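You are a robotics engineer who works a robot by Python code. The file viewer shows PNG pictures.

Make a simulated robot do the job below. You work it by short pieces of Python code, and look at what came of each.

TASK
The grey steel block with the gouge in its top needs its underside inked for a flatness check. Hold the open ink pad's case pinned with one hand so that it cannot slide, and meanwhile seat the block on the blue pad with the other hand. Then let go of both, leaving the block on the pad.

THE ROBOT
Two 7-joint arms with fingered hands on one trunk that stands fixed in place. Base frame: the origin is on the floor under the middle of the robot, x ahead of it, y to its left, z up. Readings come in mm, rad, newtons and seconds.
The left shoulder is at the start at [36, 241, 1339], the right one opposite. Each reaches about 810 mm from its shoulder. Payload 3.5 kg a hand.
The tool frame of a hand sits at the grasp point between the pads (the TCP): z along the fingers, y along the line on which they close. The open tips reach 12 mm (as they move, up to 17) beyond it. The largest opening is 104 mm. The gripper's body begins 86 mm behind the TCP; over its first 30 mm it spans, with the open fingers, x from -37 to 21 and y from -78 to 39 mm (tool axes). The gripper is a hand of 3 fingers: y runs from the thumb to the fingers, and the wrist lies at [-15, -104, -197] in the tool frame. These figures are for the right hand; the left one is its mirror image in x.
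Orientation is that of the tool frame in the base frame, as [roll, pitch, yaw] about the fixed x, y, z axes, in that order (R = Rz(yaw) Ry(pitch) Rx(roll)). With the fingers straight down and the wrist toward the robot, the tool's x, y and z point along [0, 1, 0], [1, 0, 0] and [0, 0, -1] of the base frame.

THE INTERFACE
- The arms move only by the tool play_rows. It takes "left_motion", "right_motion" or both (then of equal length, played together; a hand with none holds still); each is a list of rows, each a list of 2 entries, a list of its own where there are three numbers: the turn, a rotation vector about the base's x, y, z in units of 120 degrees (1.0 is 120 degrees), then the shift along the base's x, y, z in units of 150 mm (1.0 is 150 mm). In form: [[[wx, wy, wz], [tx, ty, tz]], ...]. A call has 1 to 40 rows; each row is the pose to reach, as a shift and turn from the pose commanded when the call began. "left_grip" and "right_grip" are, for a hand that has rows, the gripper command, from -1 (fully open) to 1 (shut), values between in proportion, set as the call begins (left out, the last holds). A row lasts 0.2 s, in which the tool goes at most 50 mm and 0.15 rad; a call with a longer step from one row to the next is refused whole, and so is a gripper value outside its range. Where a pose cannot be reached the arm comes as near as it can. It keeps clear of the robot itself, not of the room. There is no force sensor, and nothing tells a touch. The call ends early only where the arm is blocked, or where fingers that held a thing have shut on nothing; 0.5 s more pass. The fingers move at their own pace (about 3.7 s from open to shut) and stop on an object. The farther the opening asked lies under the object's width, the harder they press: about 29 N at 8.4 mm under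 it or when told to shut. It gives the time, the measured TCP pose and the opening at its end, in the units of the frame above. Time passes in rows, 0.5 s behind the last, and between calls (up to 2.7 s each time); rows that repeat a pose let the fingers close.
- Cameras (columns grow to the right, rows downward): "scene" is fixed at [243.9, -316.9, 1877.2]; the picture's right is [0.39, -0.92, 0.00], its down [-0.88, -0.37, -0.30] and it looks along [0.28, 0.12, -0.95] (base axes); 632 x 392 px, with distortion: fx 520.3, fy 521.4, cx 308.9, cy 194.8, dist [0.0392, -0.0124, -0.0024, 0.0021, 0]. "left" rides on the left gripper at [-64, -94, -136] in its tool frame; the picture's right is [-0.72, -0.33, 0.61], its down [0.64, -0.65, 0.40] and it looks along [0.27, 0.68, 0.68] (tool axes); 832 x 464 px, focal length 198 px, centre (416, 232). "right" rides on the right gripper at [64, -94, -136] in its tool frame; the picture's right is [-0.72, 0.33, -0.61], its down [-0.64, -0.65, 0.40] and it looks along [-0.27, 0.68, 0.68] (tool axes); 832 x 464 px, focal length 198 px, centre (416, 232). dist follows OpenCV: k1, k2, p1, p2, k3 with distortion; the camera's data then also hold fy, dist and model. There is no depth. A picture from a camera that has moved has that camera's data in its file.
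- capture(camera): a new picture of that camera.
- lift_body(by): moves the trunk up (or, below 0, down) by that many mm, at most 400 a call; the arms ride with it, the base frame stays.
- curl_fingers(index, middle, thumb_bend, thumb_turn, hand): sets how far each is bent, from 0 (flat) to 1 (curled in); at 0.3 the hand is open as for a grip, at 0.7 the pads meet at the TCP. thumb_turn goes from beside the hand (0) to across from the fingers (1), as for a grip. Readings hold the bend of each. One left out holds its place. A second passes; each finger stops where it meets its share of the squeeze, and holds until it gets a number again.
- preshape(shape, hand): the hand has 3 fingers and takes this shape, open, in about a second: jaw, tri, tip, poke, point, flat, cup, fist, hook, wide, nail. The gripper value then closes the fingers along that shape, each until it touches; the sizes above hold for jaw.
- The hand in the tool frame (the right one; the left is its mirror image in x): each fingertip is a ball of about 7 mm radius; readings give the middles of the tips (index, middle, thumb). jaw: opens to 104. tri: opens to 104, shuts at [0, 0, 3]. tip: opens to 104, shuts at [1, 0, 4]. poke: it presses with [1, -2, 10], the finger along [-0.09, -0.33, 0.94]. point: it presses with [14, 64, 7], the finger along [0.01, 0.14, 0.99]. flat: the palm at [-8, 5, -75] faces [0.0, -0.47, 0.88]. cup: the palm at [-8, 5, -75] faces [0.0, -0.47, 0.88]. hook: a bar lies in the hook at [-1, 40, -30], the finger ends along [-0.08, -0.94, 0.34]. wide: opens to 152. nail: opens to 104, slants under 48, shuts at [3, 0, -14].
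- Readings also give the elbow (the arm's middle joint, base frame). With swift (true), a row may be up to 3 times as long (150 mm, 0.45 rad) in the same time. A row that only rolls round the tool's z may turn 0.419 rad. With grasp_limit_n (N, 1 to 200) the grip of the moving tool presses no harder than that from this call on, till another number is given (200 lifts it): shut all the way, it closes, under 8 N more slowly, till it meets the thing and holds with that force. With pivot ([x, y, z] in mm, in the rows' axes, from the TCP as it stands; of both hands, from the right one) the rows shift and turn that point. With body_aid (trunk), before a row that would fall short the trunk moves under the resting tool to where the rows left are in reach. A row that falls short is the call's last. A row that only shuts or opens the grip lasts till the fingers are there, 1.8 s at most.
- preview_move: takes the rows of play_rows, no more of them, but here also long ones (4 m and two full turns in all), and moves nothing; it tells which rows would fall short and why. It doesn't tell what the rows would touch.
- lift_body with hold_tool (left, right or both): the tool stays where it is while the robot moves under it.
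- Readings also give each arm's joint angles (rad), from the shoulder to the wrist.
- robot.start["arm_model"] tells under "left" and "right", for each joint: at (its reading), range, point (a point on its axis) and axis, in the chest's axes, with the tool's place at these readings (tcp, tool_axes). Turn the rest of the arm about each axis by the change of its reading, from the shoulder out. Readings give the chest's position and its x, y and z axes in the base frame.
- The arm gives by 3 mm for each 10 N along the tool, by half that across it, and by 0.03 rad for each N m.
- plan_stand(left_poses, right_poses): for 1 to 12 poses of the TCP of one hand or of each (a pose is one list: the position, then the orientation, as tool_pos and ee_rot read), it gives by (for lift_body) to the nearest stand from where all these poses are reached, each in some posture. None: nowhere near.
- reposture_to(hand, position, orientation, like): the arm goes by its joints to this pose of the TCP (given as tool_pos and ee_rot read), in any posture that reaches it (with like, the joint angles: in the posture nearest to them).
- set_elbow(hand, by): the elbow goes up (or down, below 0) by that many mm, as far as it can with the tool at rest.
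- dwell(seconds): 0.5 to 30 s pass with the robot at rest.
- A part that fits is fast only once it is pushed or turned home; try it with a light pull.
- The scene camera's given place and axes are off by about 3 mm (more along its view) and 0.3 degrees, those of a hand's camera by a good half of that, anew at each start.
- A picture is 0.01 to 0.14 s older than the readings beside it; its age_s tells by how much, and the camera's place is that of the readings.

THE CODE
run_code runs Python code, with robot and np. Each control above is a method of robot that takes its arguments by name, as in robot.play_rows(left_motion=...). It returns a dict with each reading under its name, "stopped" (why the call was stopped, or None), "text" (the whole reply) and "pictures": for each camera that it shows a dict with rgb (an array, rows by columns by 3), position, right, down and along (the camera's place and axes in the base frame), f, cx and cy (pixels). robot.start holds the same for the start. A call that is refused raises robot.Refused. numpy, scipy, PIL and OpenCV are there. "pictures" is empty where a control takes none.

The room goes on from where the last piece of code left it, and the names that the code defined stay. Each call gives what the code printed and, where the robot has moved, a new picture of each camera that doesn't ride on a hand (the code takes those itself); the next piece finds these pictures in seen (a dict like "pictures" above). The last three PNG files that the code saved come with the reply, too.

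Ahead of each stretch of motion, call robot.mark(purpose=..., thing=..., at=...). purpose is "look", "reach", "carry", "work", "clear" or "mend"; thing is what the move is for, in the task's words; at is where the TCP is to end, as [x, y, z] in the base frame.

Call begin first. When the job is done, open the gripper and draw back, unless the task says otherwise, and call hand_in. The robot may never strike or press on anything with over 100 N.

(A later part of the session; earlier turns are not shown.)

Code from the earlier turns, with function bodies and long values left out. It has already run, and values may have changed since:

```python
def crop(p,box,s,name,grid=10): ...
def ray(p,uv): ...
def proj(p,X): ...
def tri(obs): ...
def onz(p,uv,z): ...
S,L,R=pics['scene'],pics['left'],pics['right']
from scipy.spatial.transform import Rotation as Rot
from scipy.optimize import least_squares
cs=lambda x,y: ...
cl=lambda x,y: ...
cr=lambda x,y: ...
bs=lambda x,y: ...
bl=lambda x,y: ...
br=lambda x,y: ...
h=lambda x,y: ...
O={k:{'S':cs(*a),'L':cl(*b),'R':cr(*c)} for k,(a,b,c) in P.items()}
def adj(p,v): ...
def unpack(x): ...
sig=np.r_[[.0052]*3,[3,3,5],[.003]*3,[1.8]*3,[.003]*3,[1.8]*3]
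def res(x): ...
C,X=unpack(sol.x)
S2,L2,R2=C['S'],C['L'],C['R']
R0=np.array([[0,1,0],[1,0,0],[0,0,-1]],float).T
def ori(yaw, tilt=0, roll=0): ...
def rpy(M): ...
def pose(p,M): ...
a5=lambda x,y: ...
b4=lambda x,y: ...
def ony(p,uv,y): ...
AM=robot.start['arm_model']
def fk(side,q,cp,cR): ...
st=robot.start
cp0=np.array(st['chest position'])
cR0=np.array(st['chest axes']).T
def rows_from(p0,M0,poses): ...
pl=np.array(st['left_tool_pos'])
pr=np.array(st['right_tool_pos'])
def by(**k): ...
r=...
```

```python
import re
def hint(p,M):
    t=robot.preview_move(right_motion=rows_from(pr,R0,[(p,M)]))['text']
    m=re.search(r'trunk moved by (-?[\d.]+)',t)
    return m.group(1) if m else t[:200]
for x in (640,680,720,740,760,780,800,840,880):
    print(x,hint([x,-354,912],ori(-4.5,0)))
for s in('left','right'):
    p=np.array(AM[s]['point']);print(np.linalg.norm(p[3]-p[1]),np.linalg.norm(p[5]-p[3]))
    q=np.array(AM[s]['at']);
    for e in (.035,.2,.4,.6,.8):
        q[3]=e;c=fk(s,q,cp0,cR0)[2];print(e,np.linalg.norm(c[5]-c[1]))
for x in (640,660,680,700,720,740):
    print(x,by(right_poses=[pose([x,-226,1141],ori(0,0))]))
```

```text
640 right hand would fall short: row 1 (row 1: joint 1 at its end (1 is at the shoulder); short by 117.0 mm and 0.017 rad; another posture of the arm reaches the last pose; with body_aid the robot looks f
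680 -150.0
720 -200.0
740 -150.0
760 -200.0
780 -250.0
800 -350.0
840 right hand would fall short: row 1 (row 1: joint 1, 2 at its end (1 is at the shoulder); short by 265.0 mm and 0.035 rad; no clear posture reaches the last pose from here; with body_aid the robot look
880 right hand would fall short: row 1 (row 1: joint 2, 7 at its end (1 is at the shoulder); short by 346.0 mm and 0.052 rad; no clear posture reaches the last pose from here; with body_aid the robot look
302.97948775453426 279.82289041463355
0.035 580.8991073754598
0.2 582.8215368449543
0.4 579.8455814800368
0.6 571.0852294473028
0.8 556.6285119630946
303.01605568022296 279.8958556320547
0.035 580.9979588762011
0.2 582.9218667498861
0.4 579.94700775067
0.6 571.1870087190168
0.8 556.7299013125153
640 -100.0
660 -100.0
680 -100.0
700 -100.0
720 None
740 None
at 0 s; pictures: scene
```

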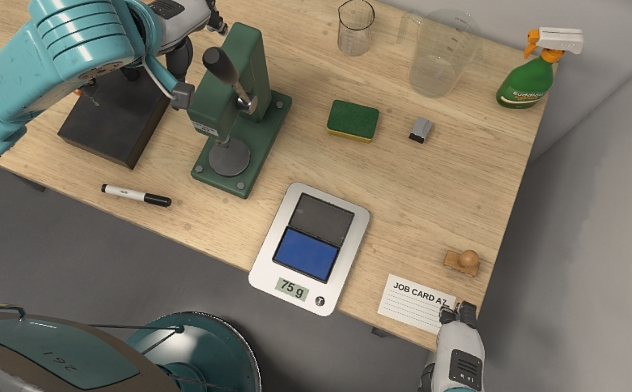

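```python
print('wall',onz(R2,h(490,925),0),onz(R2,h(675,640),0))
crop(S,(385,0,500,150),7,'a.png')
def seg(a,b,r,n=6):return [(np.array(a)+(np.array(b)-np.array(a))*t,r) for t in np.linspace(0,1,n)]
def hand_sph(side,w=104,shape='jaw'):
    s=seg([-15,-104,-197],[-15,-71,-153],45,3)+seg([-10,-55,-130],[-5,15,-85],30,5)
    s+=seg([10,-90,-170],[64,-94,-140],14,4)+[(np.array([66,-100,-142.]),20)]
    if shape=='jaw':
        k=38+w*.26
        for x in(10,-15):s+=seg([x,25,-80],[x,k,-42],11,4)+seg([x,k,-42],[x*.7,w/2+7,5],9,5)
        s+=seg([0,-35,-100],[0,-35-w*.15,-55],20,3)+seg([0,-35-w*.2,-50],[0,-w/2-7,5],10,5)
    else:
        s+=seg([10,25,-80],[8,30,-40],11,4)+seg([8,30,-40],[1,0,3],8,5)+seg([-15,25,-80],[-15,30,-40],12,4)+seg([-15,30,-40],[-12,0,-22],10,4)
        s+=seg([0,-35,-100],[0,-35,-55],20,3)+seg([0,-40,-50],[0,-20,-25],11,4)
    Pp=np.array([a for a,_ in s],float);r=np.array([b for _,b in s],float)
    if side=='left':Pp[:,0]*=-1
    return Pp,r
def dbox(Pp,lo,hi):return np.linalg.norm(np.maximum(0,np.maximum(np.array(lo)-Pp,Pp-np.array(hi))),axis=1)
def dcap(Pp,a,b,r):
    a=np.array(a,float);b=np.array(b,float);t=np.clip((Pp-a)@(b-a)/((b-a)@(b-a)),0,1)
    return np.linalg.norm(Pp-a-t[:,None]*(b-a),axis=1)-r
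OB={'knob':lambda Q:dcap(Q,[499,-89,1355],[522,-84,1270],14),'rod':lambda Q:dcap(Q,[522,-84,1270],[570,-75,1100],8),
'head':lambda Q:dbox(Q,[493,-62,1030],[680,3,1160]),'pbase':lambda Q:dbox(Q,[463,-92,900],[690,32,935]),
'gauge':lambda Q:dbox(Q,[462,190,1000],[620,250,1200]),'plate':lambda Q:dbox(Q,[432,148,900],[640,300,940]),
'table':lambda Q:dbox(Q,[338,-535,860],[1000,1000,900]),'scale':lambda Q:dbox(Q,[312,-327,900],[534,-156,918]),
'jug':lambda Q:dcap(Q,[863,-340,900],[863,-340,1050],58),'stamp':lambda Q:dcap(Q,[470,-500,900],[470,-500,960],30)}
def body(side,p,M,pts=None,w=104,shape='jaw'):
    Pp,r=hand_sph(side,w,shape);Q=np.array(p)+Pp@M.T
    if pts is not None:
        s=seg(pts[1],pts[3],55,7)+seg(pts[3],pts[5],50,7)
        Q=np.vstack([Q,[a for a,_ in s]]);r=np.r_[r,[b for _,b in s]]
    return Q,r
def clear(Q,r,n=3):
    d={k:round(float((f(Q)-r).min())) for k,f in OB.items()}
    return sorted(d.items(),key=lambda kv:kv[1])[:n]
def ik(side,q,p,M,cp,cR,elbow=None,we=.02):
    rg=np.array(AM[side]['range']);q=np.clip(q,rg[:,0]+1e-4,rg[:,1]-1e-4)
    def f(x):
        a,b,c=fk(side,x,cp,cR)
        e=np.r_[a-p,300*Rot.from_matrix(b@M.T).as_rotvec(),1.0*(x-q)]
        if elbow is not None:e=np.r_[e,we*(c[3]-elbow)]
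        return e
    s=least_squares(f,q,bounds=(rg[:,0],rg[:,1]));return s.x,np.linalg.norm(s.fun[:6])
from scipy.interpolate import PchipInterpolator
def path(keys,vmax=36,wmax=.12,nmin=3):
    # keys: [x,y,z,yaw,tilt]; smooth path with eased ends
    K=np.array(keys,float)
    cost=lambda D:np.maximum(np.linalg.norm(D[:,:3],axis=1)/vmax,np.radians(np.linalg.norm(D[:,3:],axis=1))/wmax)
    u=np.r_[0,np.cumsum(cost(np.diff(K,axis=0)))]
    F=PchipInterpolator(u,K)(np.linspace(0,u[-1],400));s=np.r_[0,np.cumsum(cost(np.diff(F,axis=0)))]
    n=max(nmin,int(np.ceil(s[-1]+1.8)))
    v=np.minimum(1,np.minimum(np.arange(1,n+1),np.arange(n,0,-1))*.37);t=np.cumsum(v)/v.sum()*s[-1]
    return np.array([np.interp(t,s,F[:,j]) for j in range(5)]).T
def toposes(A):return [(a[:3],ori(a[3],a[4])) for a in A]
A=path([[*pl,0,0],[465,-34,1283,0,8],[400,-42,1278,-8,16],[385,-110,1268,-30,20],[440,-200,1260,-52,20]])
q=np.array(st['left_joint angles'])
np.set_printoptions(precision=2,suppress=True,linewidth=200)
print(clear(*body('left',pl,R0)))
for a in A:
    q,e=ik('left',q,a[:3],ori(a[3],a[4]),cp0,cR0);c=fk('left',q,cp0,cR0)[2]
    print(a.round(),q,round(e,1),c[3].round(),clear(*body('left',a[:3],ori(a[3],a[4]),c),2))
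qLw=q
print(robot.preview_move(left_motion=rows_from(pl,R0,toposes(A)))['text'])
```

```text
wall [ -68.2 -704.6    0. ] [ 525.3 -715.6    0. ]
[('knob', 15), ('rod', 47), ('head', 109)]
[ 505.  -40. 1283.    0.    2.] [ 1.44 -0.11 -0.85  1.48  0.51 -2.01  0.99] 0.0 [ 332.  186. 1304.] [('knob', 14), ('rod', 40)]
[ 480.  -35. 1283.    0.    6.] [ 1.5   0.   -1.    1.67  0.65 -2.01  1.18] 0.0 [ 337.  216. 1319.] [('knob', 18), ('rod', 31)]
[ 444.  -35. 1282.   -1.   11.] [ 1.59  0.07 -1.14  1.87  0.76 -2.01  1.39] 0.0 [ 339.  236. 1342.] [('knob', 17), ('rod', 32)]
[ 410.  -39. 1280.   -5.   15.] [ 1.63  0.1  -1.21  2.04  0.79 -2.01  1.5 ] 0.0 [ 338.  243. 1352.] [('knob', 29), ('rod', 50)]
[ 395.  -49. 1276.  -12.   17.] [ 1.62  0.11 -1.22  2.12  0.76 -1.96  1.48] 0.0 [ 339.  246. 1348.] [('knob', 39), ('rod', 59)]
[ 389.  -69. 1273.  -18.   19.] [ 1.61  0.11 -1.24  2.14  0.73 -1.86  1.43] 0.0 [ 339.  245. 1344.] [('knob', 41), ('rod', 60)]
[ 386.  -92. 1270.  -25.   20.] [ 1.59  0.09 -1.26  2.12  0.7  -1.75  1.36] 0.0 [ 339.  241. 1340.] [('knob', 44), ('rod', 67)]
[ 385. -116. 1267.  -32.   20.] [ 1.58  0.08 -1.26  2.07  0.7  -1.63  1.27] 0.0 [ 339.  237. 1335.] [('knob', 56), ('rod', 82)]
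[ 395. -142. 1265.  -39.   20.] [ 1.56  0.06 -1.27  1.98  0.72 -1.48  1.14] 0.0 [ 339.  232. 1331.] [('knob', 70), ('rod', 97)]
[ 415. -170. 1262.  -45.   20.] [ 1.55  0.03 -1.27  1.83  0.76 -1.3   0.98] 0.0 [ 338.  223. 1327.] [('knob', 70), ('rod', 116)]
[ 431. -190. 1261.  -50.   20.] [ 1.55 -0.   -1.26  1.7   0.82 -1.18  0.84] 0.0 [ 337.  213. 1325.] [('knob', 67), ('rod', 115)]
[ 440. -200. 1260.  -52.   20.] [ 1.55 -0.02 -1.26  1.63  0.85 -1.13  0.77] 0.0 [ 337.  206. 1325.] [('knob', 63), ('rod', 113)]
every row is in reach
left fingertips at the last pose, as now bent (base frame): [[469.0, -248.0, 1276.0], [483.0, -239.0, 1275.0], [406.0, -157.0, 1237.0]]
at 0 s; pictures: scene, a.png
```

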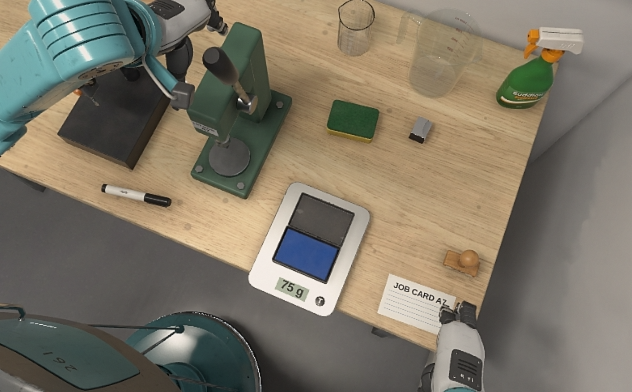

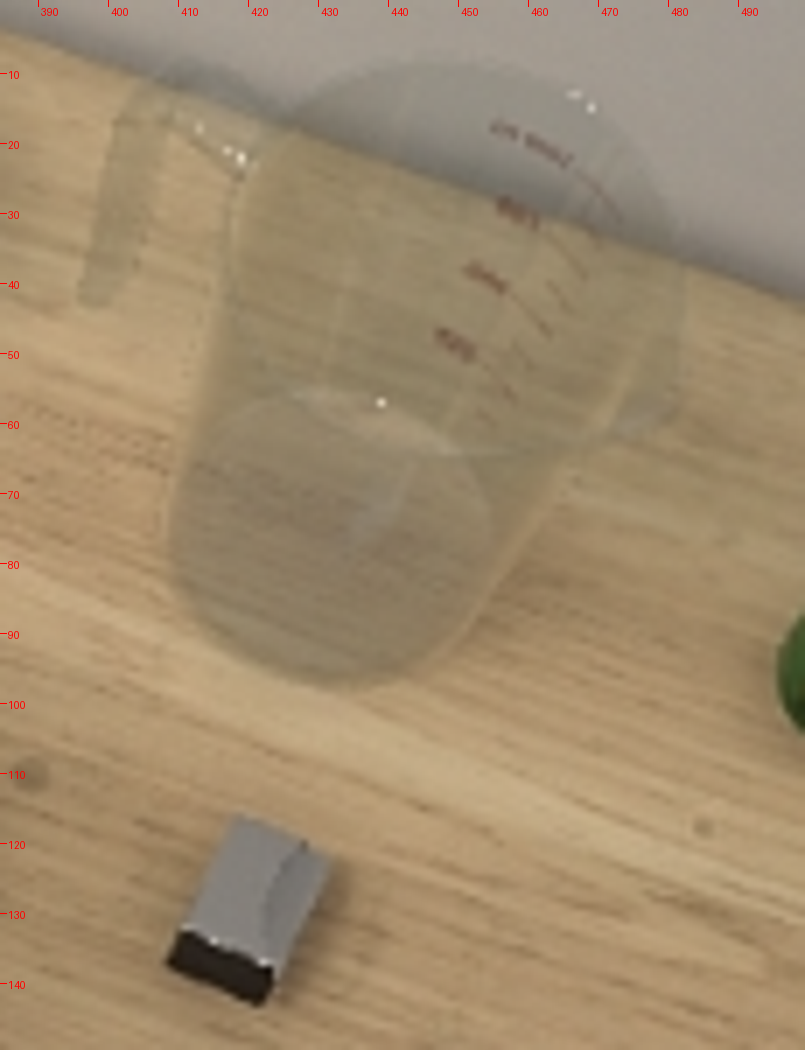

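```python
qr0=np.array(st['right_joint angles'])
pW=np.array([620,-375,1030.]);MW=ori(-4.5,0)
rng=np.random.default_rng(0);rg=np.array(AM['right']['range'])
for el in ([240,-440,1330],[240,-450,1280],[260,-400,1380]):
    sols=[]
    for i in range(25):
        q,e=ik('right',rng.uniform(rg[:,0],rg[:,1]),pW,MW,cp0,cR0,np.array(el),.2)
        q,e=ik('right',q,pW,MW,cp0,cR0,np.array(el),.1)
        q,e=ik('right',q,pW,MW,cp0,cR0)
        if e<.5 and not any(np.abs(q-s).max()<.3 for s in sols):sols.append(q)
    for q in sols:
        print(el,q,fk('right',q,cp0,cR0)[2][3].round(),np.linalg.norm(q-qr0).round(2))
    q=min(sols,key=lambda s:np.linalg.norm(s-qr0))
    for t in np.linspace(0,1,9):
        a,b,c=fk('right',qr0+(q-qr0)*t,cp0,cR0);print('   ',a.round(),b[:,2],c[3].round(),clear(*body('right',a,b,c),1))
```

```text
[240, -440, 1330] [ 1.61  0.82 -1.97  1.2   1.29 -0.64  0.7 ] [ 260. -444. 1325.] 3.07
[240, -440, 1330] [ 1.88 -0.02  2.57  1.2  -1.47 -0.48 -1.38] [ 333. -249. 1394.] 5.98
[240, -440, 1330] [ 1.61  0.82 -1.97  1.2  -1.85  0.64 -2.44] [ 260. -444. 1325.] 5.47
[240, -440, 1330] [ 1.88 -0.02  2.57  1.2   1.68  0.48  1.76] [ 333. -249. 1394.] 4.89
    [ 305. -464. 1170.] [-0. -0. -1.] [  22. -427. 1576.] [('stamp', 193)]
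    [ 327. -520. 1158.] [ 0.15  0.04 -0.99] [  -9. -475. 1524.] [('stamp', 181)]
    [ 347. -557. 1122.] [ 0.23  0.09 -0.97] [ -18. -512. 1462.] [('stamp', 156)]
    [ 373. -567. 1073.] [ 0.25  0.14 -0.96] [  -3. -535. 1400.] [('stamp', 112)]
    [ 412. -549. 1024.] [ 0.22  0.19 -0.96] [  34. -544. 1346.] [('stamp', 57)]
    [ 461. -511.  989.] [ 0.16  0.22 -0.96] [  86. -538. 1308.] [('stamp', 23)]
    [ 514. -464.  976.] [ 0.08  0.21 -0.97] [ 147. -519. 1292.] [('stamp', 17)]
    [ 568. -416.  989.] [ 0.02  0.13 -0.99] [ 208. -487. 1298.] [('stamp', 67)]
    [ 620. -375. 1030.] [ 0. -0. -1.] [ 260. -444. 1325.] [('scale', 109)]
[240, -450, 1280] [ 1.33  0.85 -1.47  1.2   1.09 -0.83  0.59] [ 248. -449. 1278.] 2.83
[240, -450, 1280] [ 1.88 -0.02  2.57  1.2  -1.47 -0.48 -1.38] [ 333. -249. 1394.] 5.98
[240, -450, 1280] [ 1.88 -0.02  2.57  1.2   1.68  0.48  1.76] [ 333. -249. 1394.] 4.89
[240, -450, 1280] [ 1.33  0.85 -1.47  1.2  -2.05  0.83 -2.55] [ 248. -449. 1278.] 5.51
[240, -450, 1280] [ 0.95 -0.09  0.71  1.2   2.86  1.32  2.59] [ 286. -232. 1167.] 4.37
    [ 305. -464. 1170.] [-0. -0. -1.] [  22. -427. 1576.] [('stamp', 193)]
    [ 339. -518. 1164.] [ 0.15 -0.01 -0.99] [  -1. -474. 1528.] [('stamp', 182)]
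    [ 368. -559. 1142.] [ 0.24 -0.02 -0.97] [  -7. -510. 1470.] [('stamp', 168)]
    [ 398. -580. 1107.] [ 0.26 -0.01 -0.96] [   5. -533. 1410.] [('stamp', 144)]
    [ 436. -576. 1067.] [ 0.25  0.02 -0.97] [  36. -543. 1355.] [('stamp', 95)]
    [ 481. -549. 1032.] [ 0.2   0.04 -0.98] [  81. -539. 1311.] [('stamp', 37)]
    [ 530. -503. 1012.] [ 0.13  0.06 -0.99] [ 136. -521. 1282.] [('stamp', 4)]
    [ 578. -442. 1011.] [ 0.06  0.05 -1.  ] [ 193. -491. 1271.] [('stamp', 57)]
    [ 620. -375. 1030.] [ 0. -0. -1.] [ 248. -449. 1278.] [('scale', 109)]
[260, -400, 1380] [ 1.88  0.65 -2.57  1.2  -1.51  0.36 -2.37] [ 282. -412. 1380.] 5.55
[260, -400, 1380] [ 1.88  0.65 -2.57  1.2   1.63 -0.36  0.77] [ 282. -412. 1380.] 3.57
[260, -400, 1380] [ 1.88 -0.02  2.57  1.2   1.68  0.48  1.76] [ 333. -249. 1394.] 4.89
[260, -400, 1380] [ 0.95 -0.09  0.71  1.2   2.86  1.32  2.59] [ 286. -232. 1167.] 4.37
    [ 305. -464. 1170.] [-0. -0. -1.] [  22. -427. 1576.] [('stamp', 193)]
    [ 315. -516. 1144.] [ 0.15  0.13 -0.98] [ -15. -480. 1516.] [('stamp', 173)]
    [ 327. -537. 1089.] [ 0.22  0.25 -0.94] [ -22. -518. 1445.] [('stamp', 128)]
    [ 352. -521. 1022.] [ 0.23  0.37 -0.9 ] [   1. -539. 1376.] [('stamp', 58)]
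    [ 391. -478.  966.] [ 0.17  0.45 -0.88] [  49. -543. 1324.] [('stamp', -16)]
    [ 437. -428.  932.] [ 0.07  0.47 -0.88] [ 114. -530. 1296.] [('stamp', -24)]
    [ 489. -389.  927.] [-0.02  0.4  -0.92] [ 183. -503. 1299.] [('table', 2)]
    [ 550. -372.  956.] [-0.05  0.24 -0.97] [ 242. -463. 1329.] [('table', 34)]
    [ 620. -375. 1030.] [ 0. -0. -1.] [ 282. -412. 1380.] [('scale', 109)]
at 0 s; pictures: none, as the robot has not moved
```

```python
A=path([[*pl,0,0],[480,-26,1284,2,6],[440,-24,1284,0,12],[398,-42,1280,-8,17],[383,-110,1274,-30,20],[445,-205,1270,-50,20]])
q=np.array(st['left_joint angles'])
for a in A:
    q,e=ik('left',q,a[:3],ori(a[3],a[4]),cp0,cR0);c=fk('left',q,cp0,cR0)[2]
    print(a.round(),round(e,1),c[3].round(),clear(*body('left',a[:3],ori(a[3],a[4]),c),1))
rows=rows_from(pl,R0,toposes(A))
t=robot.preview_move(left_motion=rows)['text'];print(t)
if t.startswith('every row'):
    robot.mark(purpose='reach',thing="ink pad's case",at=[445,-205,1270])
    r=robot.play_rows(left_motion=rows);print(r['text'])
    curL=A[-1].copy()
    L1=robot.capture(camera='left')['pictures']['left'];crop(L1,(0,0,832,464),2,'a.png',50)
```

```text
[ 508.  -37. 1284.    1.    2.] 0.0 [ 333.  188. 1307.] [('knob', 18)]
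[ 486.  -27. 1284.    2.    5.] 0.0 [ 338.  221. 1324.] [('knob', 25)]
[ 453.  -24. 1284.    1.   10.] 0.0 [ 339.  243. 1344.] [('knob', 30)]
[ 420.  -28. 1283.   -3.   14.] 0.0 [ 338.  250. 1358.] [('knob', 32)]
[ 398.  -43. 1280.   -8.   17.] 0.0 [ 338.  245. 1356.] [('knob', 38)]
[ 390.  -59. 1278.  -14.   18.] 0.0 [ 338.  245. 1354.] [('knob', 42)]
[ 386.  -78. 1276.  -21.   19.] 0.0 [ 339.  243. 1350.] [('knob', 42)]
[ 383.  -99. 1275.  -27.   20.] 0.0 [ 339.  241. 1347.] [('knob', 47)]
[ 385. -124. 1273.  -33.   20.] 0.0 [ 339.  235. 1343.] [('knob', 59)]
[ 400. -151. 1272.  -40.   20.] 0.0 [ 339.  227. 1339.] [('knob', 72)]
[ 420. -177. 1271.  -45.   20.] 0.0 [ 338.  216. 1336.] [('knob', 69)]
[ 437. -196. 1270.  -48.   20.] 0.0 [ 337.  205. 1335.] [('knob', 67)]
[ 445. -205. 1270.  -50.   20.] 0.0 [ 336.  198. 1335.] [('knob', 65)]
every row is in reach
left fingertips at the last pose, as now bent (base frame): [[476.0, -252.0, 1286.0], [489.0, -242.0, 1285.0], [409.0, -164.0, 1247.0]]
t: 3.1
left_tool_pos: [447.1, -207.4, 1267.6]
left_ee_rot: [2.79, 0.003, 0.697]
left_gripper_width: 103.7
left_shape: jaw
left_bend: [0.3, 0.3, 0.3, 0.97]
left_fingertips: [[-5.7, 57.9, 3.6], [11.2, 59.1, 4.6], [-0.6, -59.0, 2.0]]
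left_joint angles: [1.686, -0.021, -1.391, 1.583, 0.918, -1.03, 0.894]
left_elbow: [337.4, 205.0, 1362.5]
right_tool_pos: [306.1, -462.7, 1170.4]
right_ee_rot: [3.141, -0.001, 1.572]
right_gripper_width: 103.6
right_shape: jaw
right_bend: [0.3, 0.3, 0.3, 0.97]
right_fingertips: [[6.4, 58.0, 2.6], [-11.2, 58.7, 4.1], [0.5, -59.1, 2.1]]
right_joint angles: [0.183, 2.546, -0.859, 2.297, 0.524, 0.096, 1.621]
right_elbow: [22.7, -427.1, 1577.1]
left joints allow a turn about the tool's z of: [1.396, -1.222]
trunk travel left (down, up): [-434.0, 320.0]
chest position: [16.6, -0.4, 1341.4]
chest axes: [[0.999, 0.0, -0.0452], [0.0, 1.0, 0.0], [0.0452, 0.0, 0.999]]
at 3 s; pictures: scene, a.png
```

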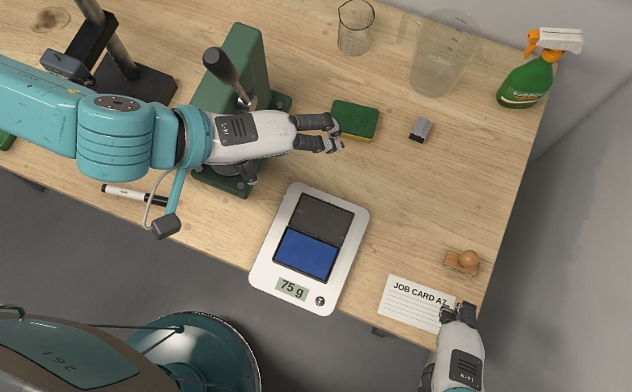

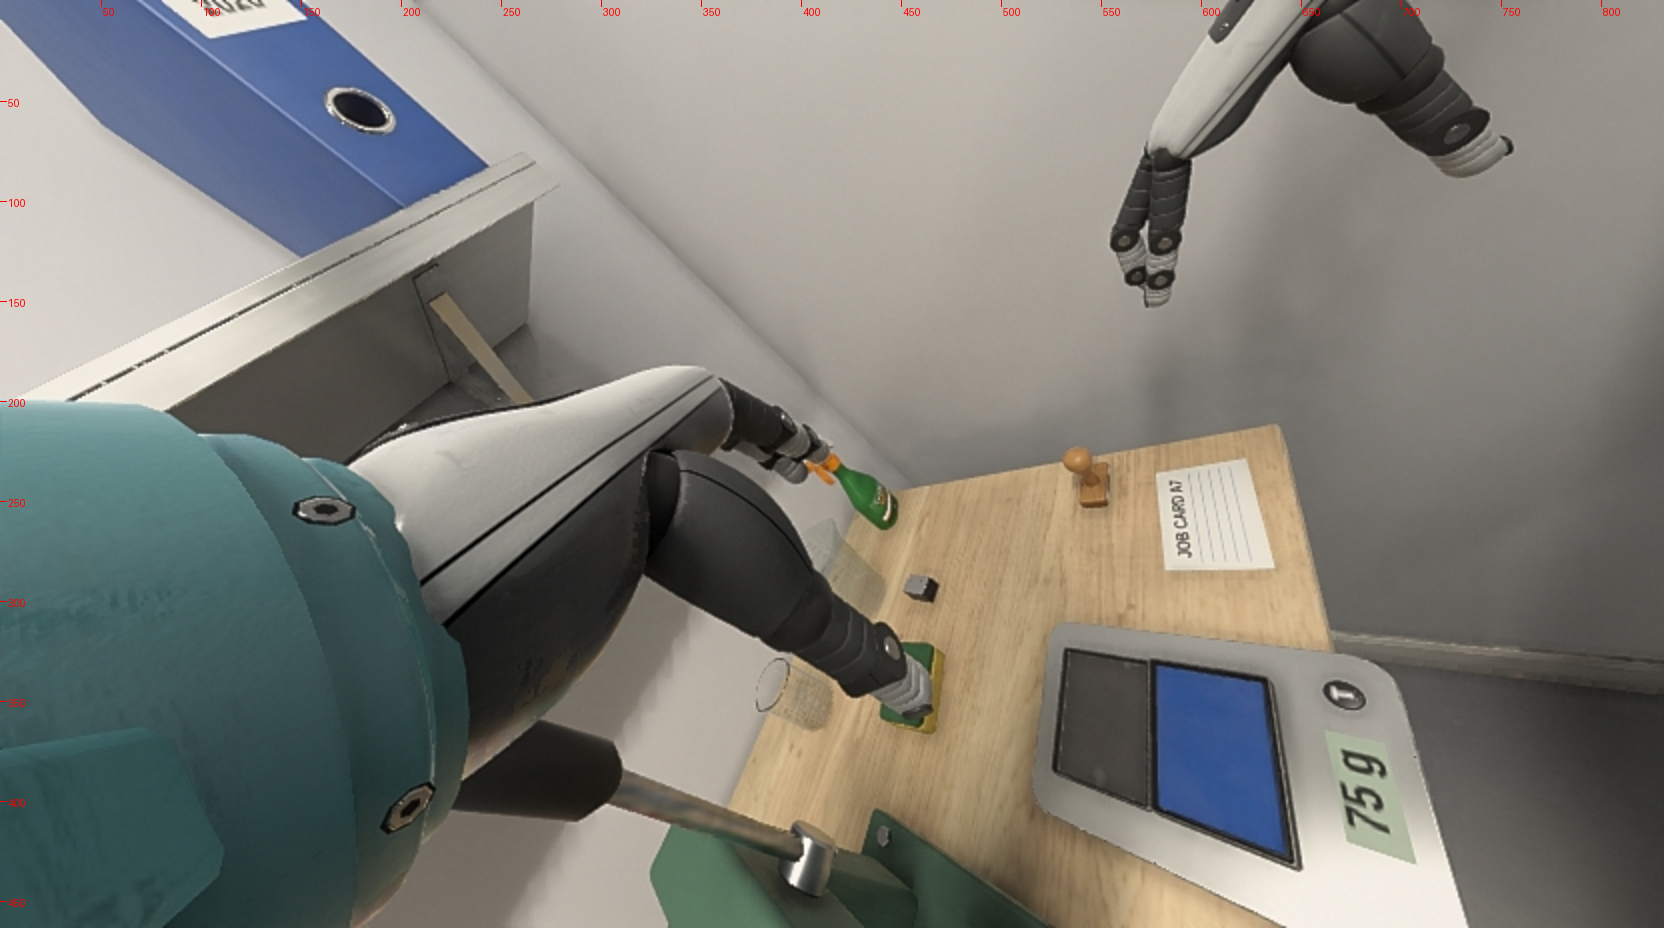

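```python
def state(r):
    return np.array(r['chest position']),np.array(r['chest axes']).T,np.array(r['left_joint angles']),np.array(r['right_joint angles'])
cp,cR,qL,qR=state(r)
L1a=dict(L1)
print('stamp top',*tri([(S2,h(938,516)),(R2,h(801,482)),(L1,h(1078,460))]))
print('gauge knob',*tri([(S2,(50,78)),(L2,h(735,843))]))
print('gauge corner',*tri([(S2,(41,62)),(L2,h(694,832))]))
pW=np.array([610,-380,1100.]);MW=ori(-4.5,0)
q,e=ik('right',np.array([1.5,.82,-1.8,1.2,1.2,-.7,.65]),pW,MW,cp,cR,np.array([250,-450,1340]),.1)
qW,e=ik('right',q,pW,MW,cp,cR);print(qW,e)
for t in np.linspace(0,1,9):
    a,b,c=fk('right',qR+(qW-qR)*t,cp,cR);Q,rr=body('right',a,b,c);print('   ',a.round(),c[3].round(),clear(Q,rr,1),(Q[:,1]-rr).min().round())
```

```text
stamp top [ 503.18 -511.67  961.99] [-0.43  0.82  0.3   0.37 -1.23  0.31]
gauge knob [ 475.36  242.94 1115.15] [-0.22  2.68 -2.11 -1.59]
gauge corner [ 488.28  249.69 1145.94] [-0.12  0.57 -0.41 -0.39]
[ 1.66  0.93 -1.79  1.33  1.27 -0.84  0.64] 2.380352871695319e-05
    [ 306. -464. 1172.] [  23. -428. 1578.] [('stamp', 194)] -529.0
    [ 332. -519. 1168.] [ -10. -473. 1529.] [('stamp', 188)] -569.0
    [ 355. -556. 1143.] [ -21. -509. 1471.] [('stamp', 173)] -603.0
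    [ 383. -569. 1107.] [  -9. -532. 1411.] [('stamp', 141)] -623.0
    [ 423. -557. 1070.] [  24. -543. 1360.] [('stamp', 100)] -614.0
    [ 470. -523. 1045.] [  73. -541. 1324.] [('stamp', 50)] -596.0
    [ 521. -477. 1040.] [ 131. -527. 1309.] [('stamp', 43)] -582.0
    [ 569. -427. 1058.] [ 189. -502. 1316.] [('stamp', 92)] -557.0
    [ 610. -380. 1100.] [ 240. -465. 1343.] [('jug', 135)] -520.0
at 3 s; pictures: none, as the robot has not moved
```

```python
robot.mark(purpose='reach',thing='grey steel block',at=[610,-380,1100])
r=robot.reposture_to(hand='right',position=[float(v) for v in pW],orientation=rpy(MW),like=[float(v) for v in qW])
print(r['stopped'])
robot.mark(purpose='reach',thing="ink pad's case",at=[445,-205,1020])
r=robot.preshape(shape='poke',hand='left');print(r['text'])
cp,cR,qL,qR=state(r)
```

```text
None
t: 8.1
left_tool_pos: [447.1, -207.4, 1267.2]
left_ee_rot: [2.787, 0.003, 0.699]
left_gripper_width: 0.0
left_shape: poke
left_bend: [0.7, 0.91, 1.0, 0.89]
left_fingertips: [[-1.7, 2.9, 3.9], [9.0, -4.4, -44.9], [-13.0, 2.0, -37.6]]
left_joint angles: [1.684, -0.021, -1.393, 1.585, 0.915, -1.03, 0.897]
left_elbow: [335.2, 204.0, 1365.0]
right_tool_pos: [610.2, -380.3, 1099.7]
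right_ee_rot: [3.142, -0.001, 1.489]
right_gripper_width: 103.6
right_shape: jaw
right_bend: [0.3, 0.3, 0.3, 0.97]
right_fingertips: [[6.4, 58.0, 2.6], [-11.2, 58.7, 4.1], [0.5, -59.1, 2.1]]
right_joint angles: [1.604, 0.934, -1.698, 1.326, 1.234, -0.878, 0.628]
right_elbow: [239.2, -466.1, 1333.4]
trunk travel left (down, up): [-434.0, 320.0]
chest position: [16.7, -0.4, 1341.5]
chest axes: [[0.999, 0.0, -0.0452], [0.0, 1.0, 0.0], [0.0452, 0.0, 0.999]]
at 8 s; pictures: scene
```

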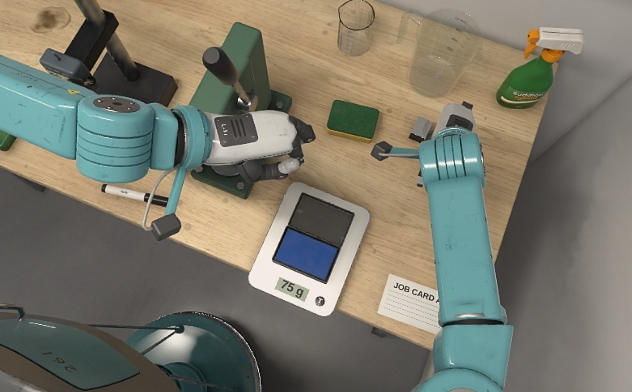

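```python
def brief(r):
    print('stopped',r['stopped'],'t',r['t'])
    for s in('left','right'):
        print(s,r[s+'_tool_pos'],r[s+'_ee_rot'],'w',r[s+'_gripper_width'],'el',r[s+'_elbow'],'q',r[s+'_joint angles'],'tips',r[s+'_fingertips'])
    print(r['chest position'],r['chest axes'],r['trunk travel left (down, up)'])
r=robot.set_elbow(hand='left',by=140);brief(r)
r=robot.lift_body(by=-130,hold_tool='right');brief(r)
cp1,cR1,qL,qR=state(r)
```

```text
stopped None t 9.4
left [446.7, -207.0, 1267.0] [2.794, 0.003, 0.701] w 0.0 el [284.6, 189.1, 1502.7] q [2.238, -0.087, -1.972, 1.578, 1.189, -0.51, 1.302] tips [[-3.4, -1.5, 2.2], [9.4, -4.3, -46.6], [-5.7, -3.6, -41.3]]
right [609.9, -380.5, 1099.8] [3.14, -0.003, 1.489] w 103.6 el [238.7, -465.5, 1333.4] q [1.607, 0.934, -1.698, 1.328, 1.236, -0.88, 0.628] tips [[6.4, 58.0, 2.6], [-11.2, 58.7, 4.1], [0.5, -59.1, 2.1]]
[15.2, -0.4, 1339.6] [[0.999, 0.0, -0.0452], [0.0, 1.0, 0.0002], [0.0452, -0.0002, 0.999]] [-434.0, 320.0]
stopped None t 12.1
left [444.1, -205.2, 1139.7] [2.793, -0.001, 0.701] w 0.0 el [363.0, 200.8, 1219.2] q [1.712, -0.038, -1.319, 1.684, 0.855, -1.162, 0.927] tips [[-2.9, 0.6, 3.0], [9.4, -4.3, -46.6], [-5.7, -3.6, -41.3]]
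right [608.7, -378.9, 1101.2] [3.14, -0.003, 1.489] w 103.6 el [248.2, -481.4, 1248.8] q [1.923, 1.009, -1.609, 1.45, 1.34, -1.18, 0.571] tips [[6.4, 58.0, 2.6], [-11.2, 58.7, 4.1], [0.5, -59.1, 2.1]]
[44.8, -0.5, 1209.6] [[0.9923, 0.0, -0.1239], [0.0, 1.0, -0.0001], [0.1239, 0.0001, 0.9923]] [-304.0, 450.0]
at 12 s; pictures: scene
```

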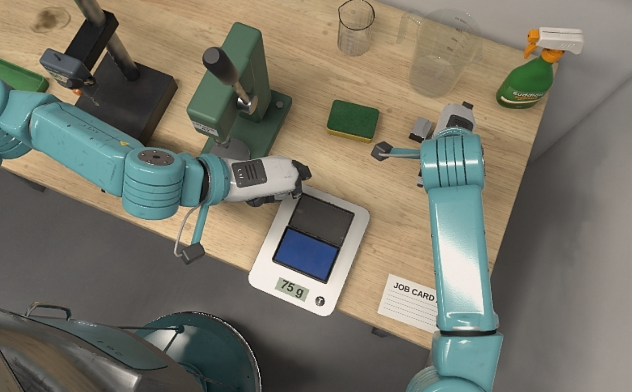

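```python
L3=robot.capture(camera='left')['pictures']['left']
r=robot.lift_body(by=-90,hold_tool='right');brief(r)
cp,cR,qL,qR=state(r)
L4=robot.capture(camera='left')['pictures']['left'];crop(L4,(0,0,832,464),2,'a.png',50)
rr=robot.capture(camera='right');R4=rr['pictures']['right'];crop(R4,(0,0,832,464),2,'b.png',50)
print(rr['text'])
```

```text
stopped None t 14.1
left [443.6, -205.3, 1051.3] [2.793, 0.001, 0.7] w 0.0 el [376.8, 157.7, 1042.1] q [1.466, -0.187, -1.033, 1.778, 0.6, -1.487, 0.712] tips [[-2.9, 0.6, 3.0], [9.4, -4.3, -46.6], [-5.7, -3.6, -41.3]]
right [608.5, -378.8, 1101.3] [3.139, -0.005, 1.49] w 103.6 el [266.5, -480.9, 1186.4] q [2.154, 1.009, -1.513, 1.452, 1.405, -1.405, 0.525] tips [[6.4, 58.0, 2.6], [-11.2, 58.7, 4.1], [0.5, -59.1, 2.1]]
[73.9, -0.4, 1120.2] [[0.9787, 0.0, -0.2053], [0.0, 1.0, -0.0001], [0.2053, 0.0, 0.9787]] [-214.0, 540.0]
taken
at 14 s; pictures: scene, a.png, b.png
```

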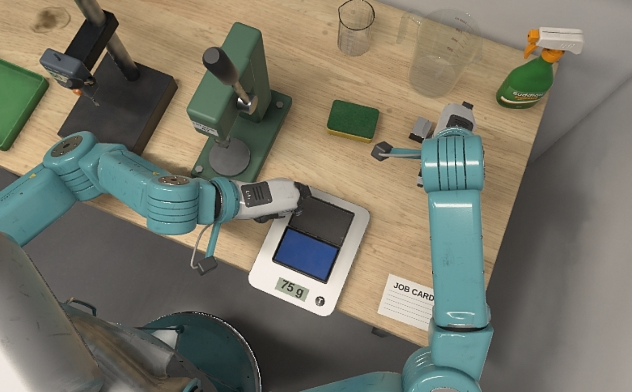

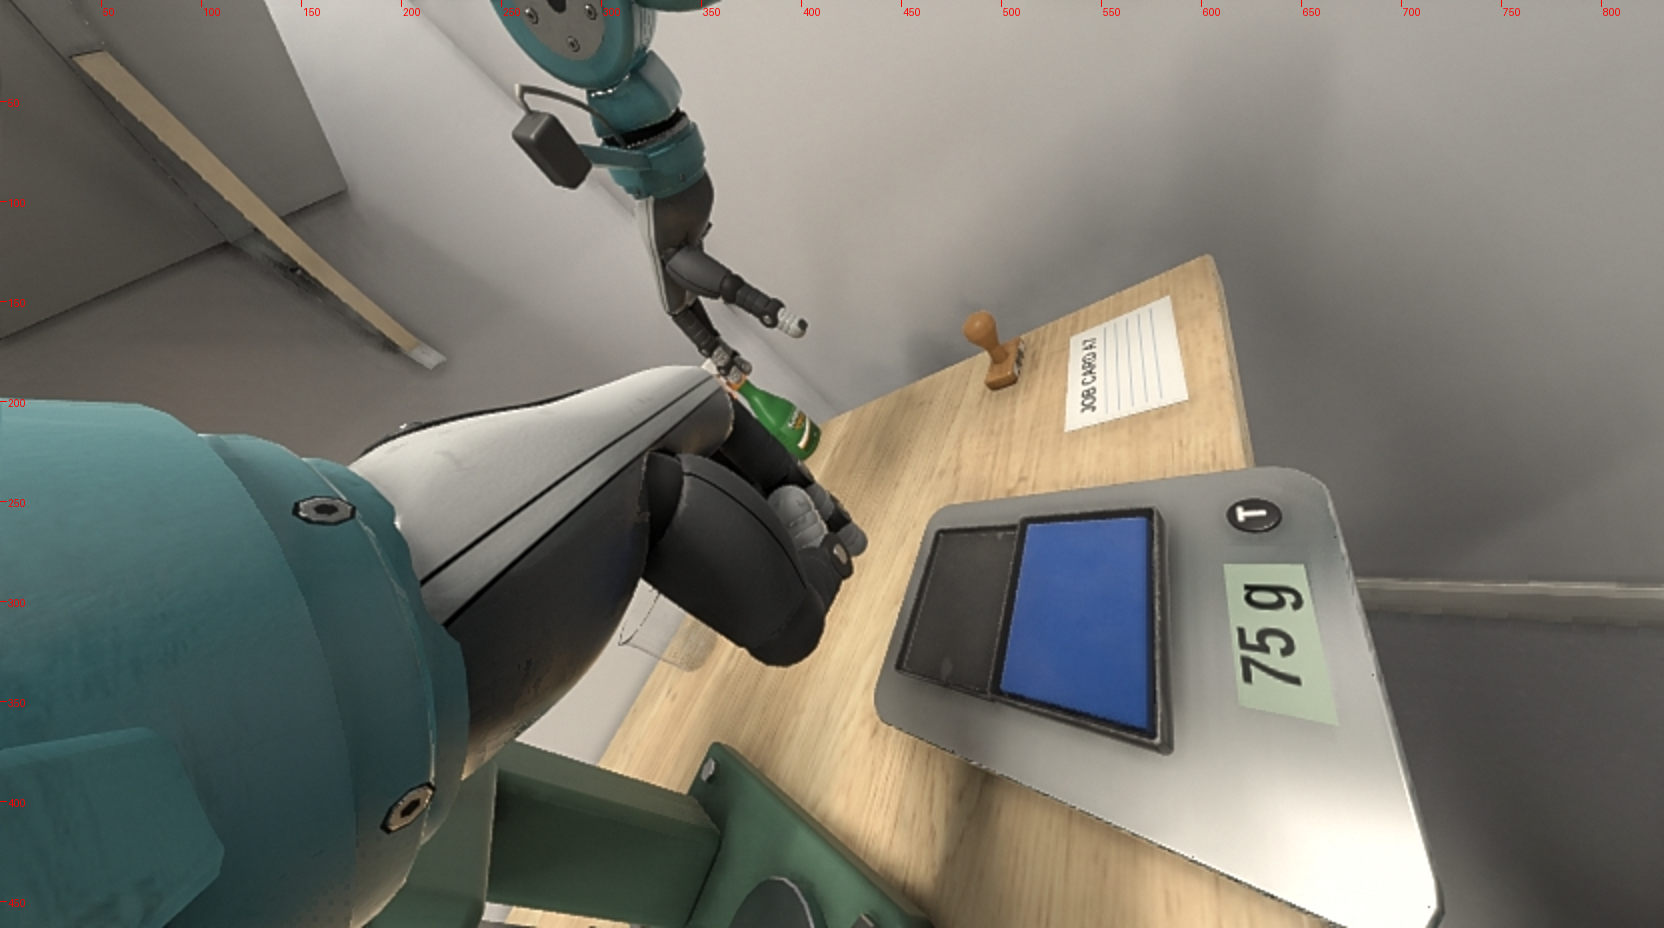

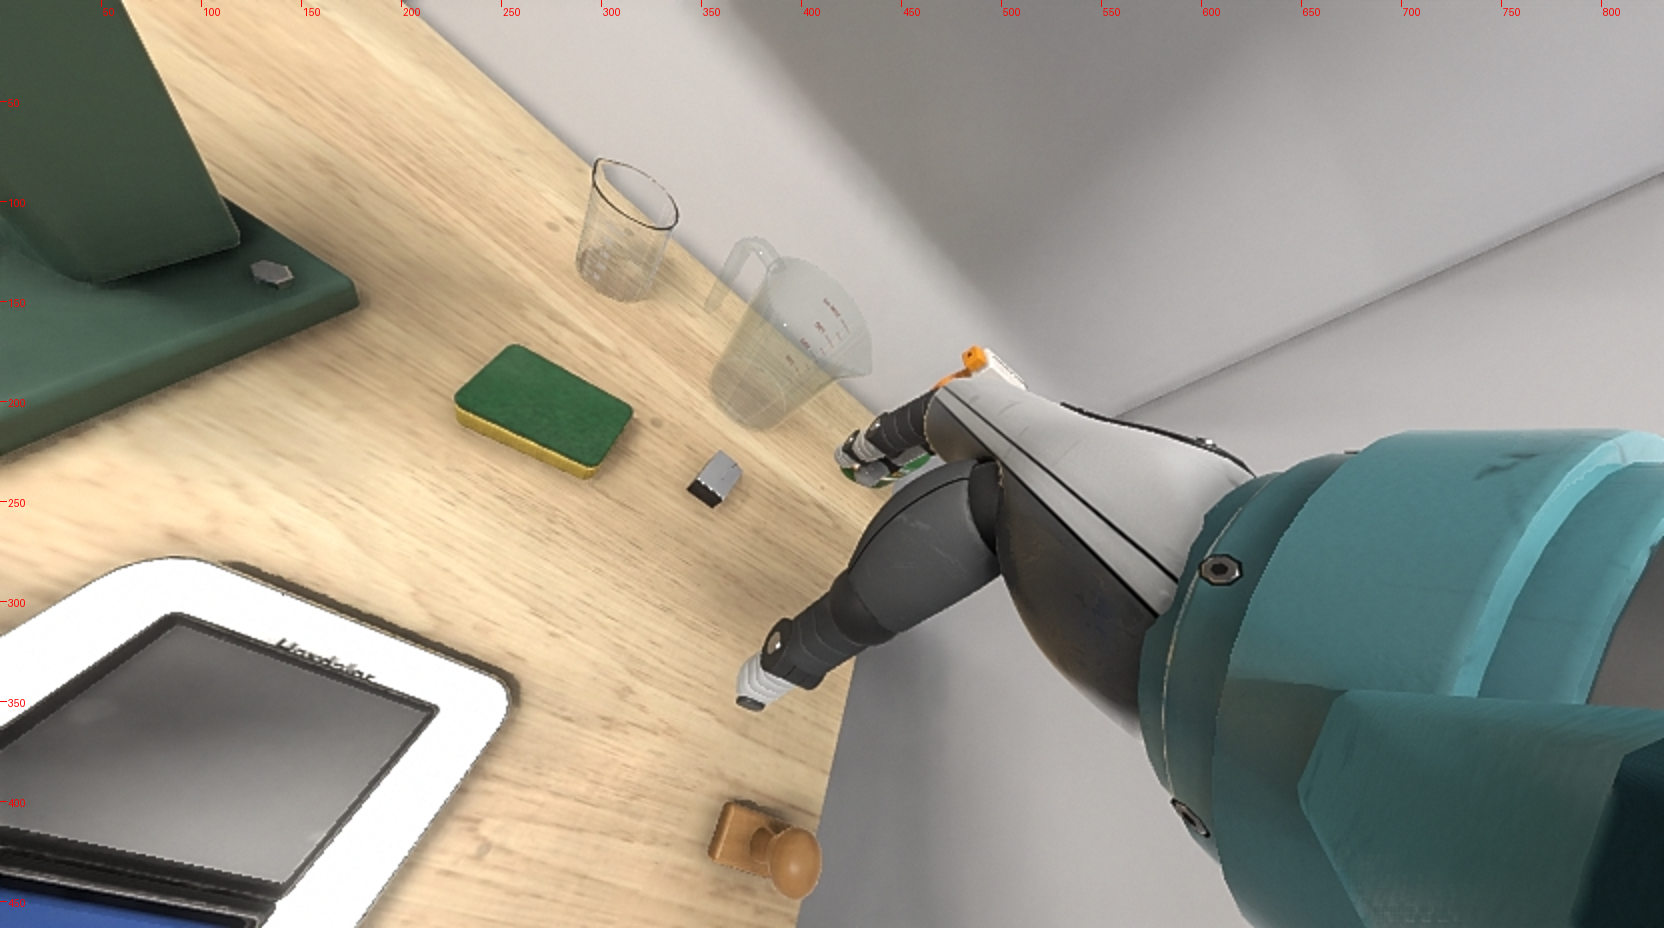

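```python
crop(L4,(430,235,690,390),6,'a.png')
crop(R4,(337,219,377,259),20,'b.png',5)
crop(R4,(0,270,270,464),5,'c.png')
```

```text
at 14 s; pictures: a.png, b.png, c.png
```

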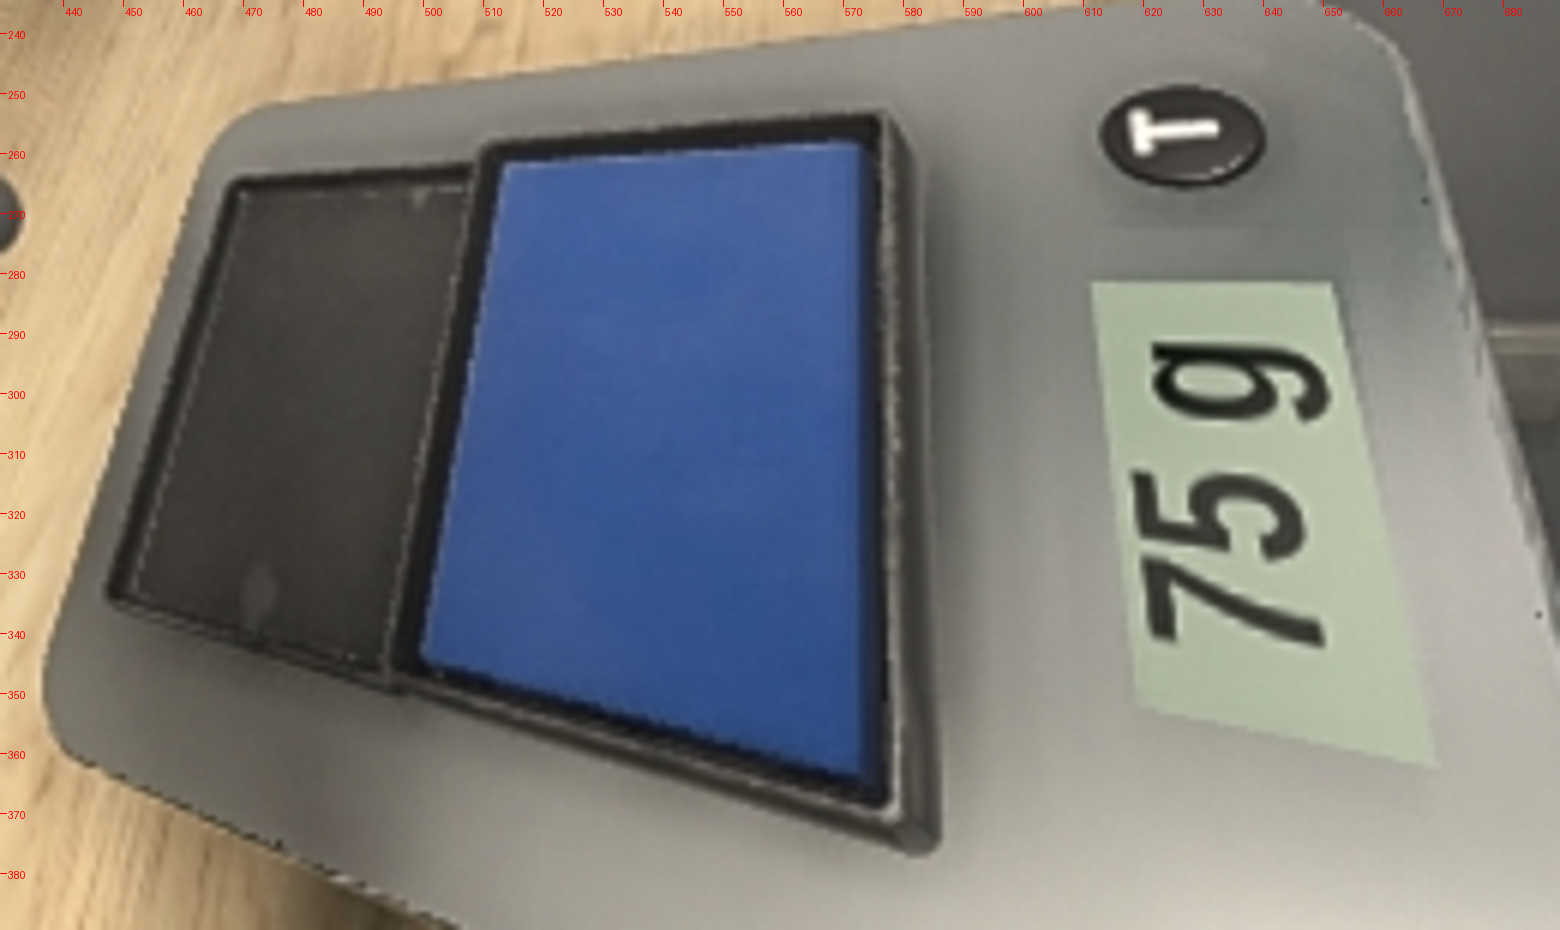

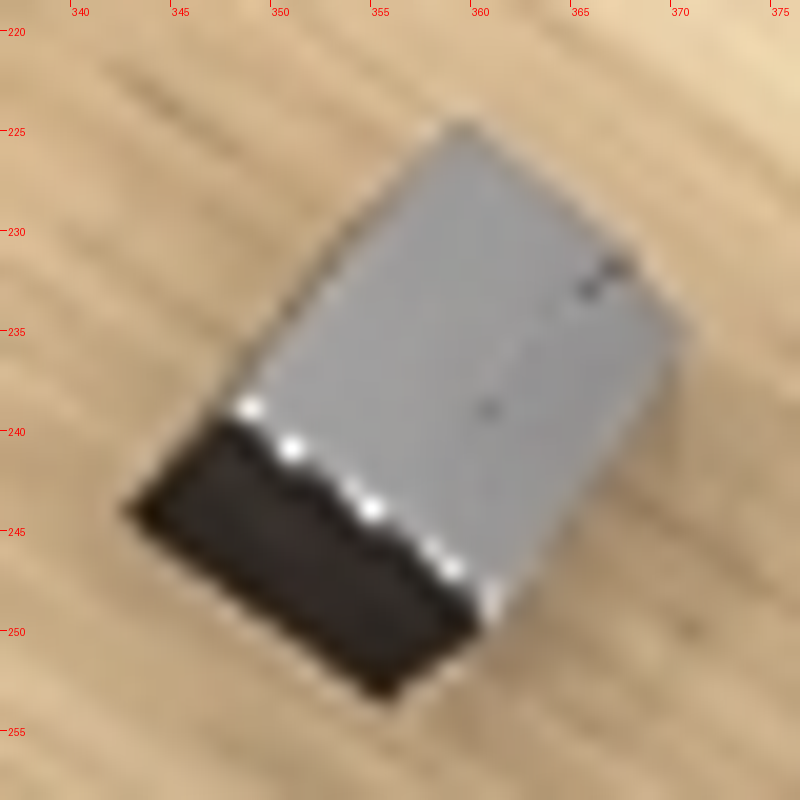

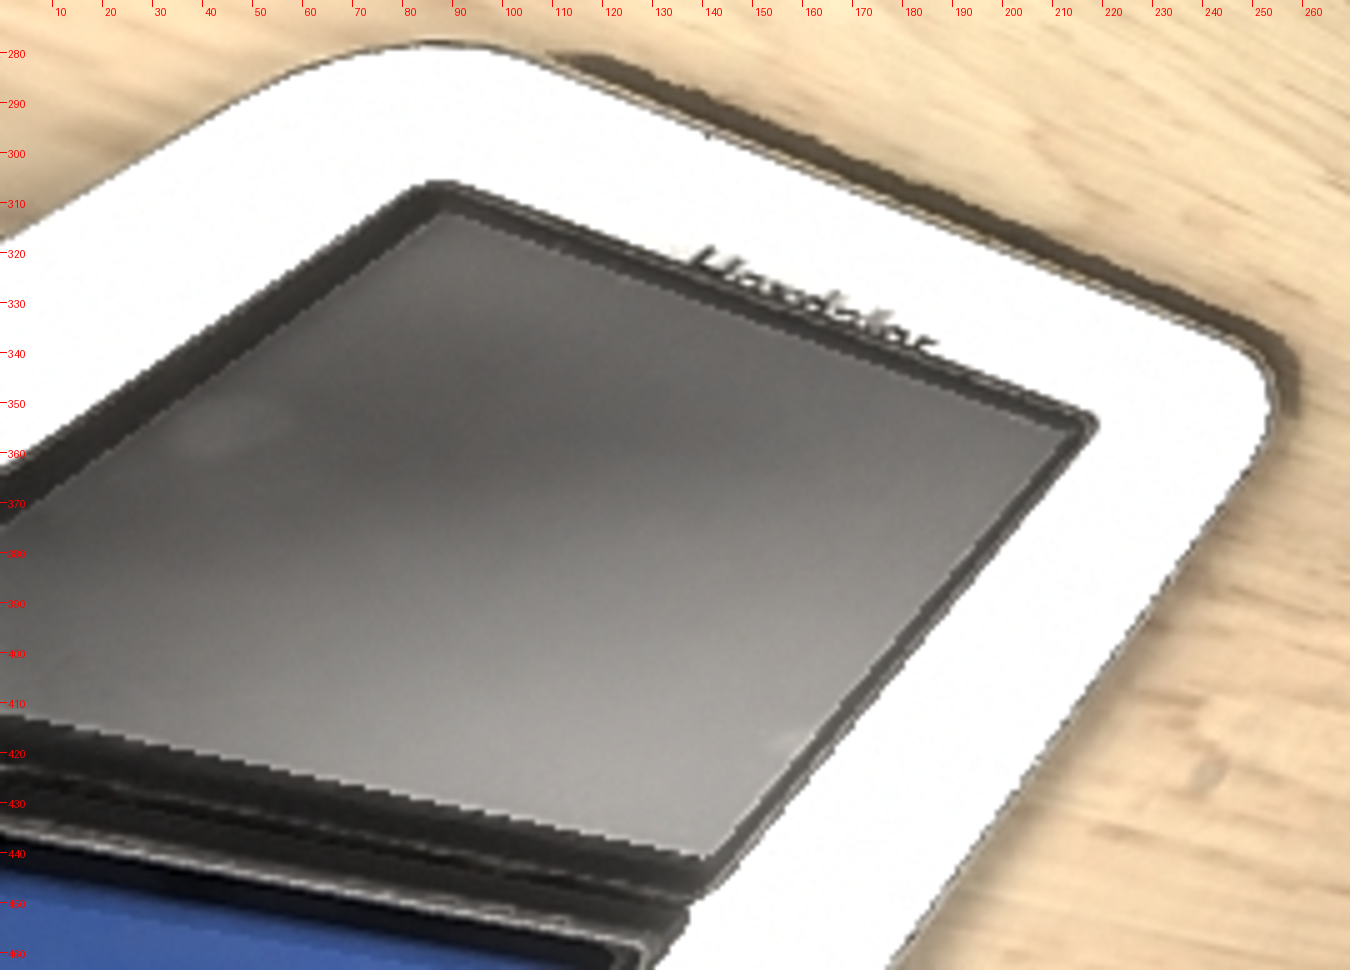

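```python
l4=lambda x,y:(430+x/6,235+y/6); r4b=lambda x,y:(337+x/20,219+y/20); r4=lambda x,y:(x/5,270+y/5)
def add(v,d):
    for k,uv in d.items():O.setdefault(k,{})[v]=uv
add('L4',{'blue FL':l4(419,655),'blue FR':l4(502,163),'blue NR':l4(860,143),'blue NL':l4(860,775),'lid FL':l4(103,600),'lid FR':l4(228,179),
 'disp FL':l4(1137,706),'disp FR':l4(1091,282),'disp NR':l4(1333,283),'disp NL':l4(1440,770),'table card':h(1064,432),'table card2':h(1189,400),
 'floor FR':l4(240,197),'floor FL':l4(127,598)})
add('R4',{'btop FL':r4b(458,112),'btop FR':r4b(700,330),'btop NR':r4b(492,622),'btop NL':r4b(222,400),'table bNL':r4b(118,512),'table bNR':r4b(388,708),
 'lid FL':r4(435,175),'lid FR':r4(1104,418),'bolt 3':h(272,272),'floor FR':r4(1068,432),'floor FL':r4(447,210)})
add('L1',{'blue FL':h(1156,804),'blue FR':h(1156,666),'blue NR':h(1265,681),'blue NL':h(1289,857),'disp FL':h(1346,839),'disp FR':h(1325,730),'disp NR':h(1385,742),'disp NL':h(1417,865),'table card':h(1165,570),'table card2':h(1275,568)})
V={'S':S,'L':L,'R':R,'L1':L1,'L4':L4,'R4':R4}
def adjc(p,v):
    B=np.array([p['right'],p['down'],p['along']]).T
    return adj(p,np.r_[B@v[:3],B@v[3:]])
def bundle():
    global CAL,X,C
    names=list(O);groups=sorted({n.split()[0] for n in names});vs=list(V);nv=len(vs)
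    X0=np.array([tri([(V[c],uv) for c,uv in O[n].items()])[0] for n in names])
    sg=np.r_[sig,np.tile([.0015]*3+[.5]*3,nv)];k=len(sg)
    def unpack(x):
        y=x[:k]*sg;CAL={c:y[6*i:6*i+6] for i,c in enumerate('SLR')}
        C={c:adjc(V[c],CAL[c[0]]+y[18+6*i:24+6*i]) for i,c in enumerate(vs)}
        z=dict(zip(groups,x[k:k+len(groups)]));xy=x[k+len(groups):].reshape(-1,2)
        return CAL,C,{n:np.r_[xy[i],z[n.split()[0]]] for i,n in enumerate(names)}
    def res(x):
        _,C,X=unpack(x)
        return np.concatenate([(proj(C[c],X[n])-uv)/.4 for n in names for c,uv in O[n].items()]+[x[:k]])
    x0=np.r_[np.zeros(k),[np.mean([X0[i,2] for i,n in enumerate(names) if n.split()[0]==g]) for g in groups],X0[:,:2].ravel()]
    sol=least_squares(res,x0,loss='soft_l1');CAL,C,X=unpack(sol.x)
    print(sol.x[:18],np.std(sol.fun))
    for n in names:print(n,X[n].round(1))
bundle()
```

```text
[-0.75 -0.84  0.39 -0.04  0.33 -0.25 -0.3   0.27  0.02  0.73  0.06  2.86  0.02 -0.71  0.89 -0.5  -1.33 -2.51] 0.8278806312495014
blue FL [ 436.3 -190.1  929.7]
blue FR [ 435.9 -289.5  929.7]
blue NR [ 373.6 -289.2  929.7]
blue NL [ 373.9 -189.2  929.7]
lid FL [ 512.6 -184.9  924.7]
lid FR [ 512.6 -293.7  924.7]
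disp FL [ 348.8 -209.5  917.2]
disp FR [ 348.5 -269.3  917.2]
disp NR [ 324.7 -269.5  917.2]
disp NL [ 324.6 -209.3  917.2]
btop FL [ 749.5 -338.5  925.1]
btop FR [ 745.9 -368.5  925.1]
btop NR [ 707.2 -365.5  925.1]
btop NL [ 709.6 -335.6  925.1]
table bNL [ 708.3 -335.4  901.3]
table bNR [ 706.1 -365.6  901.3]
table card [ 435.6 -394.8  901.3]
table card2 [ 359.4 -398.2  901.3]
bolt 1 [477.8  15.8 934. ]
bolt 2 [477.5 -73.2 934. ]
bolt 3 [662.4 -73.2 934. ]
floor FR [ 508.9 -289.9  921.4]
floor FL [ 509.  -188.8  921.4]
at 14 s; pictures: none, as the robot has not moved
```

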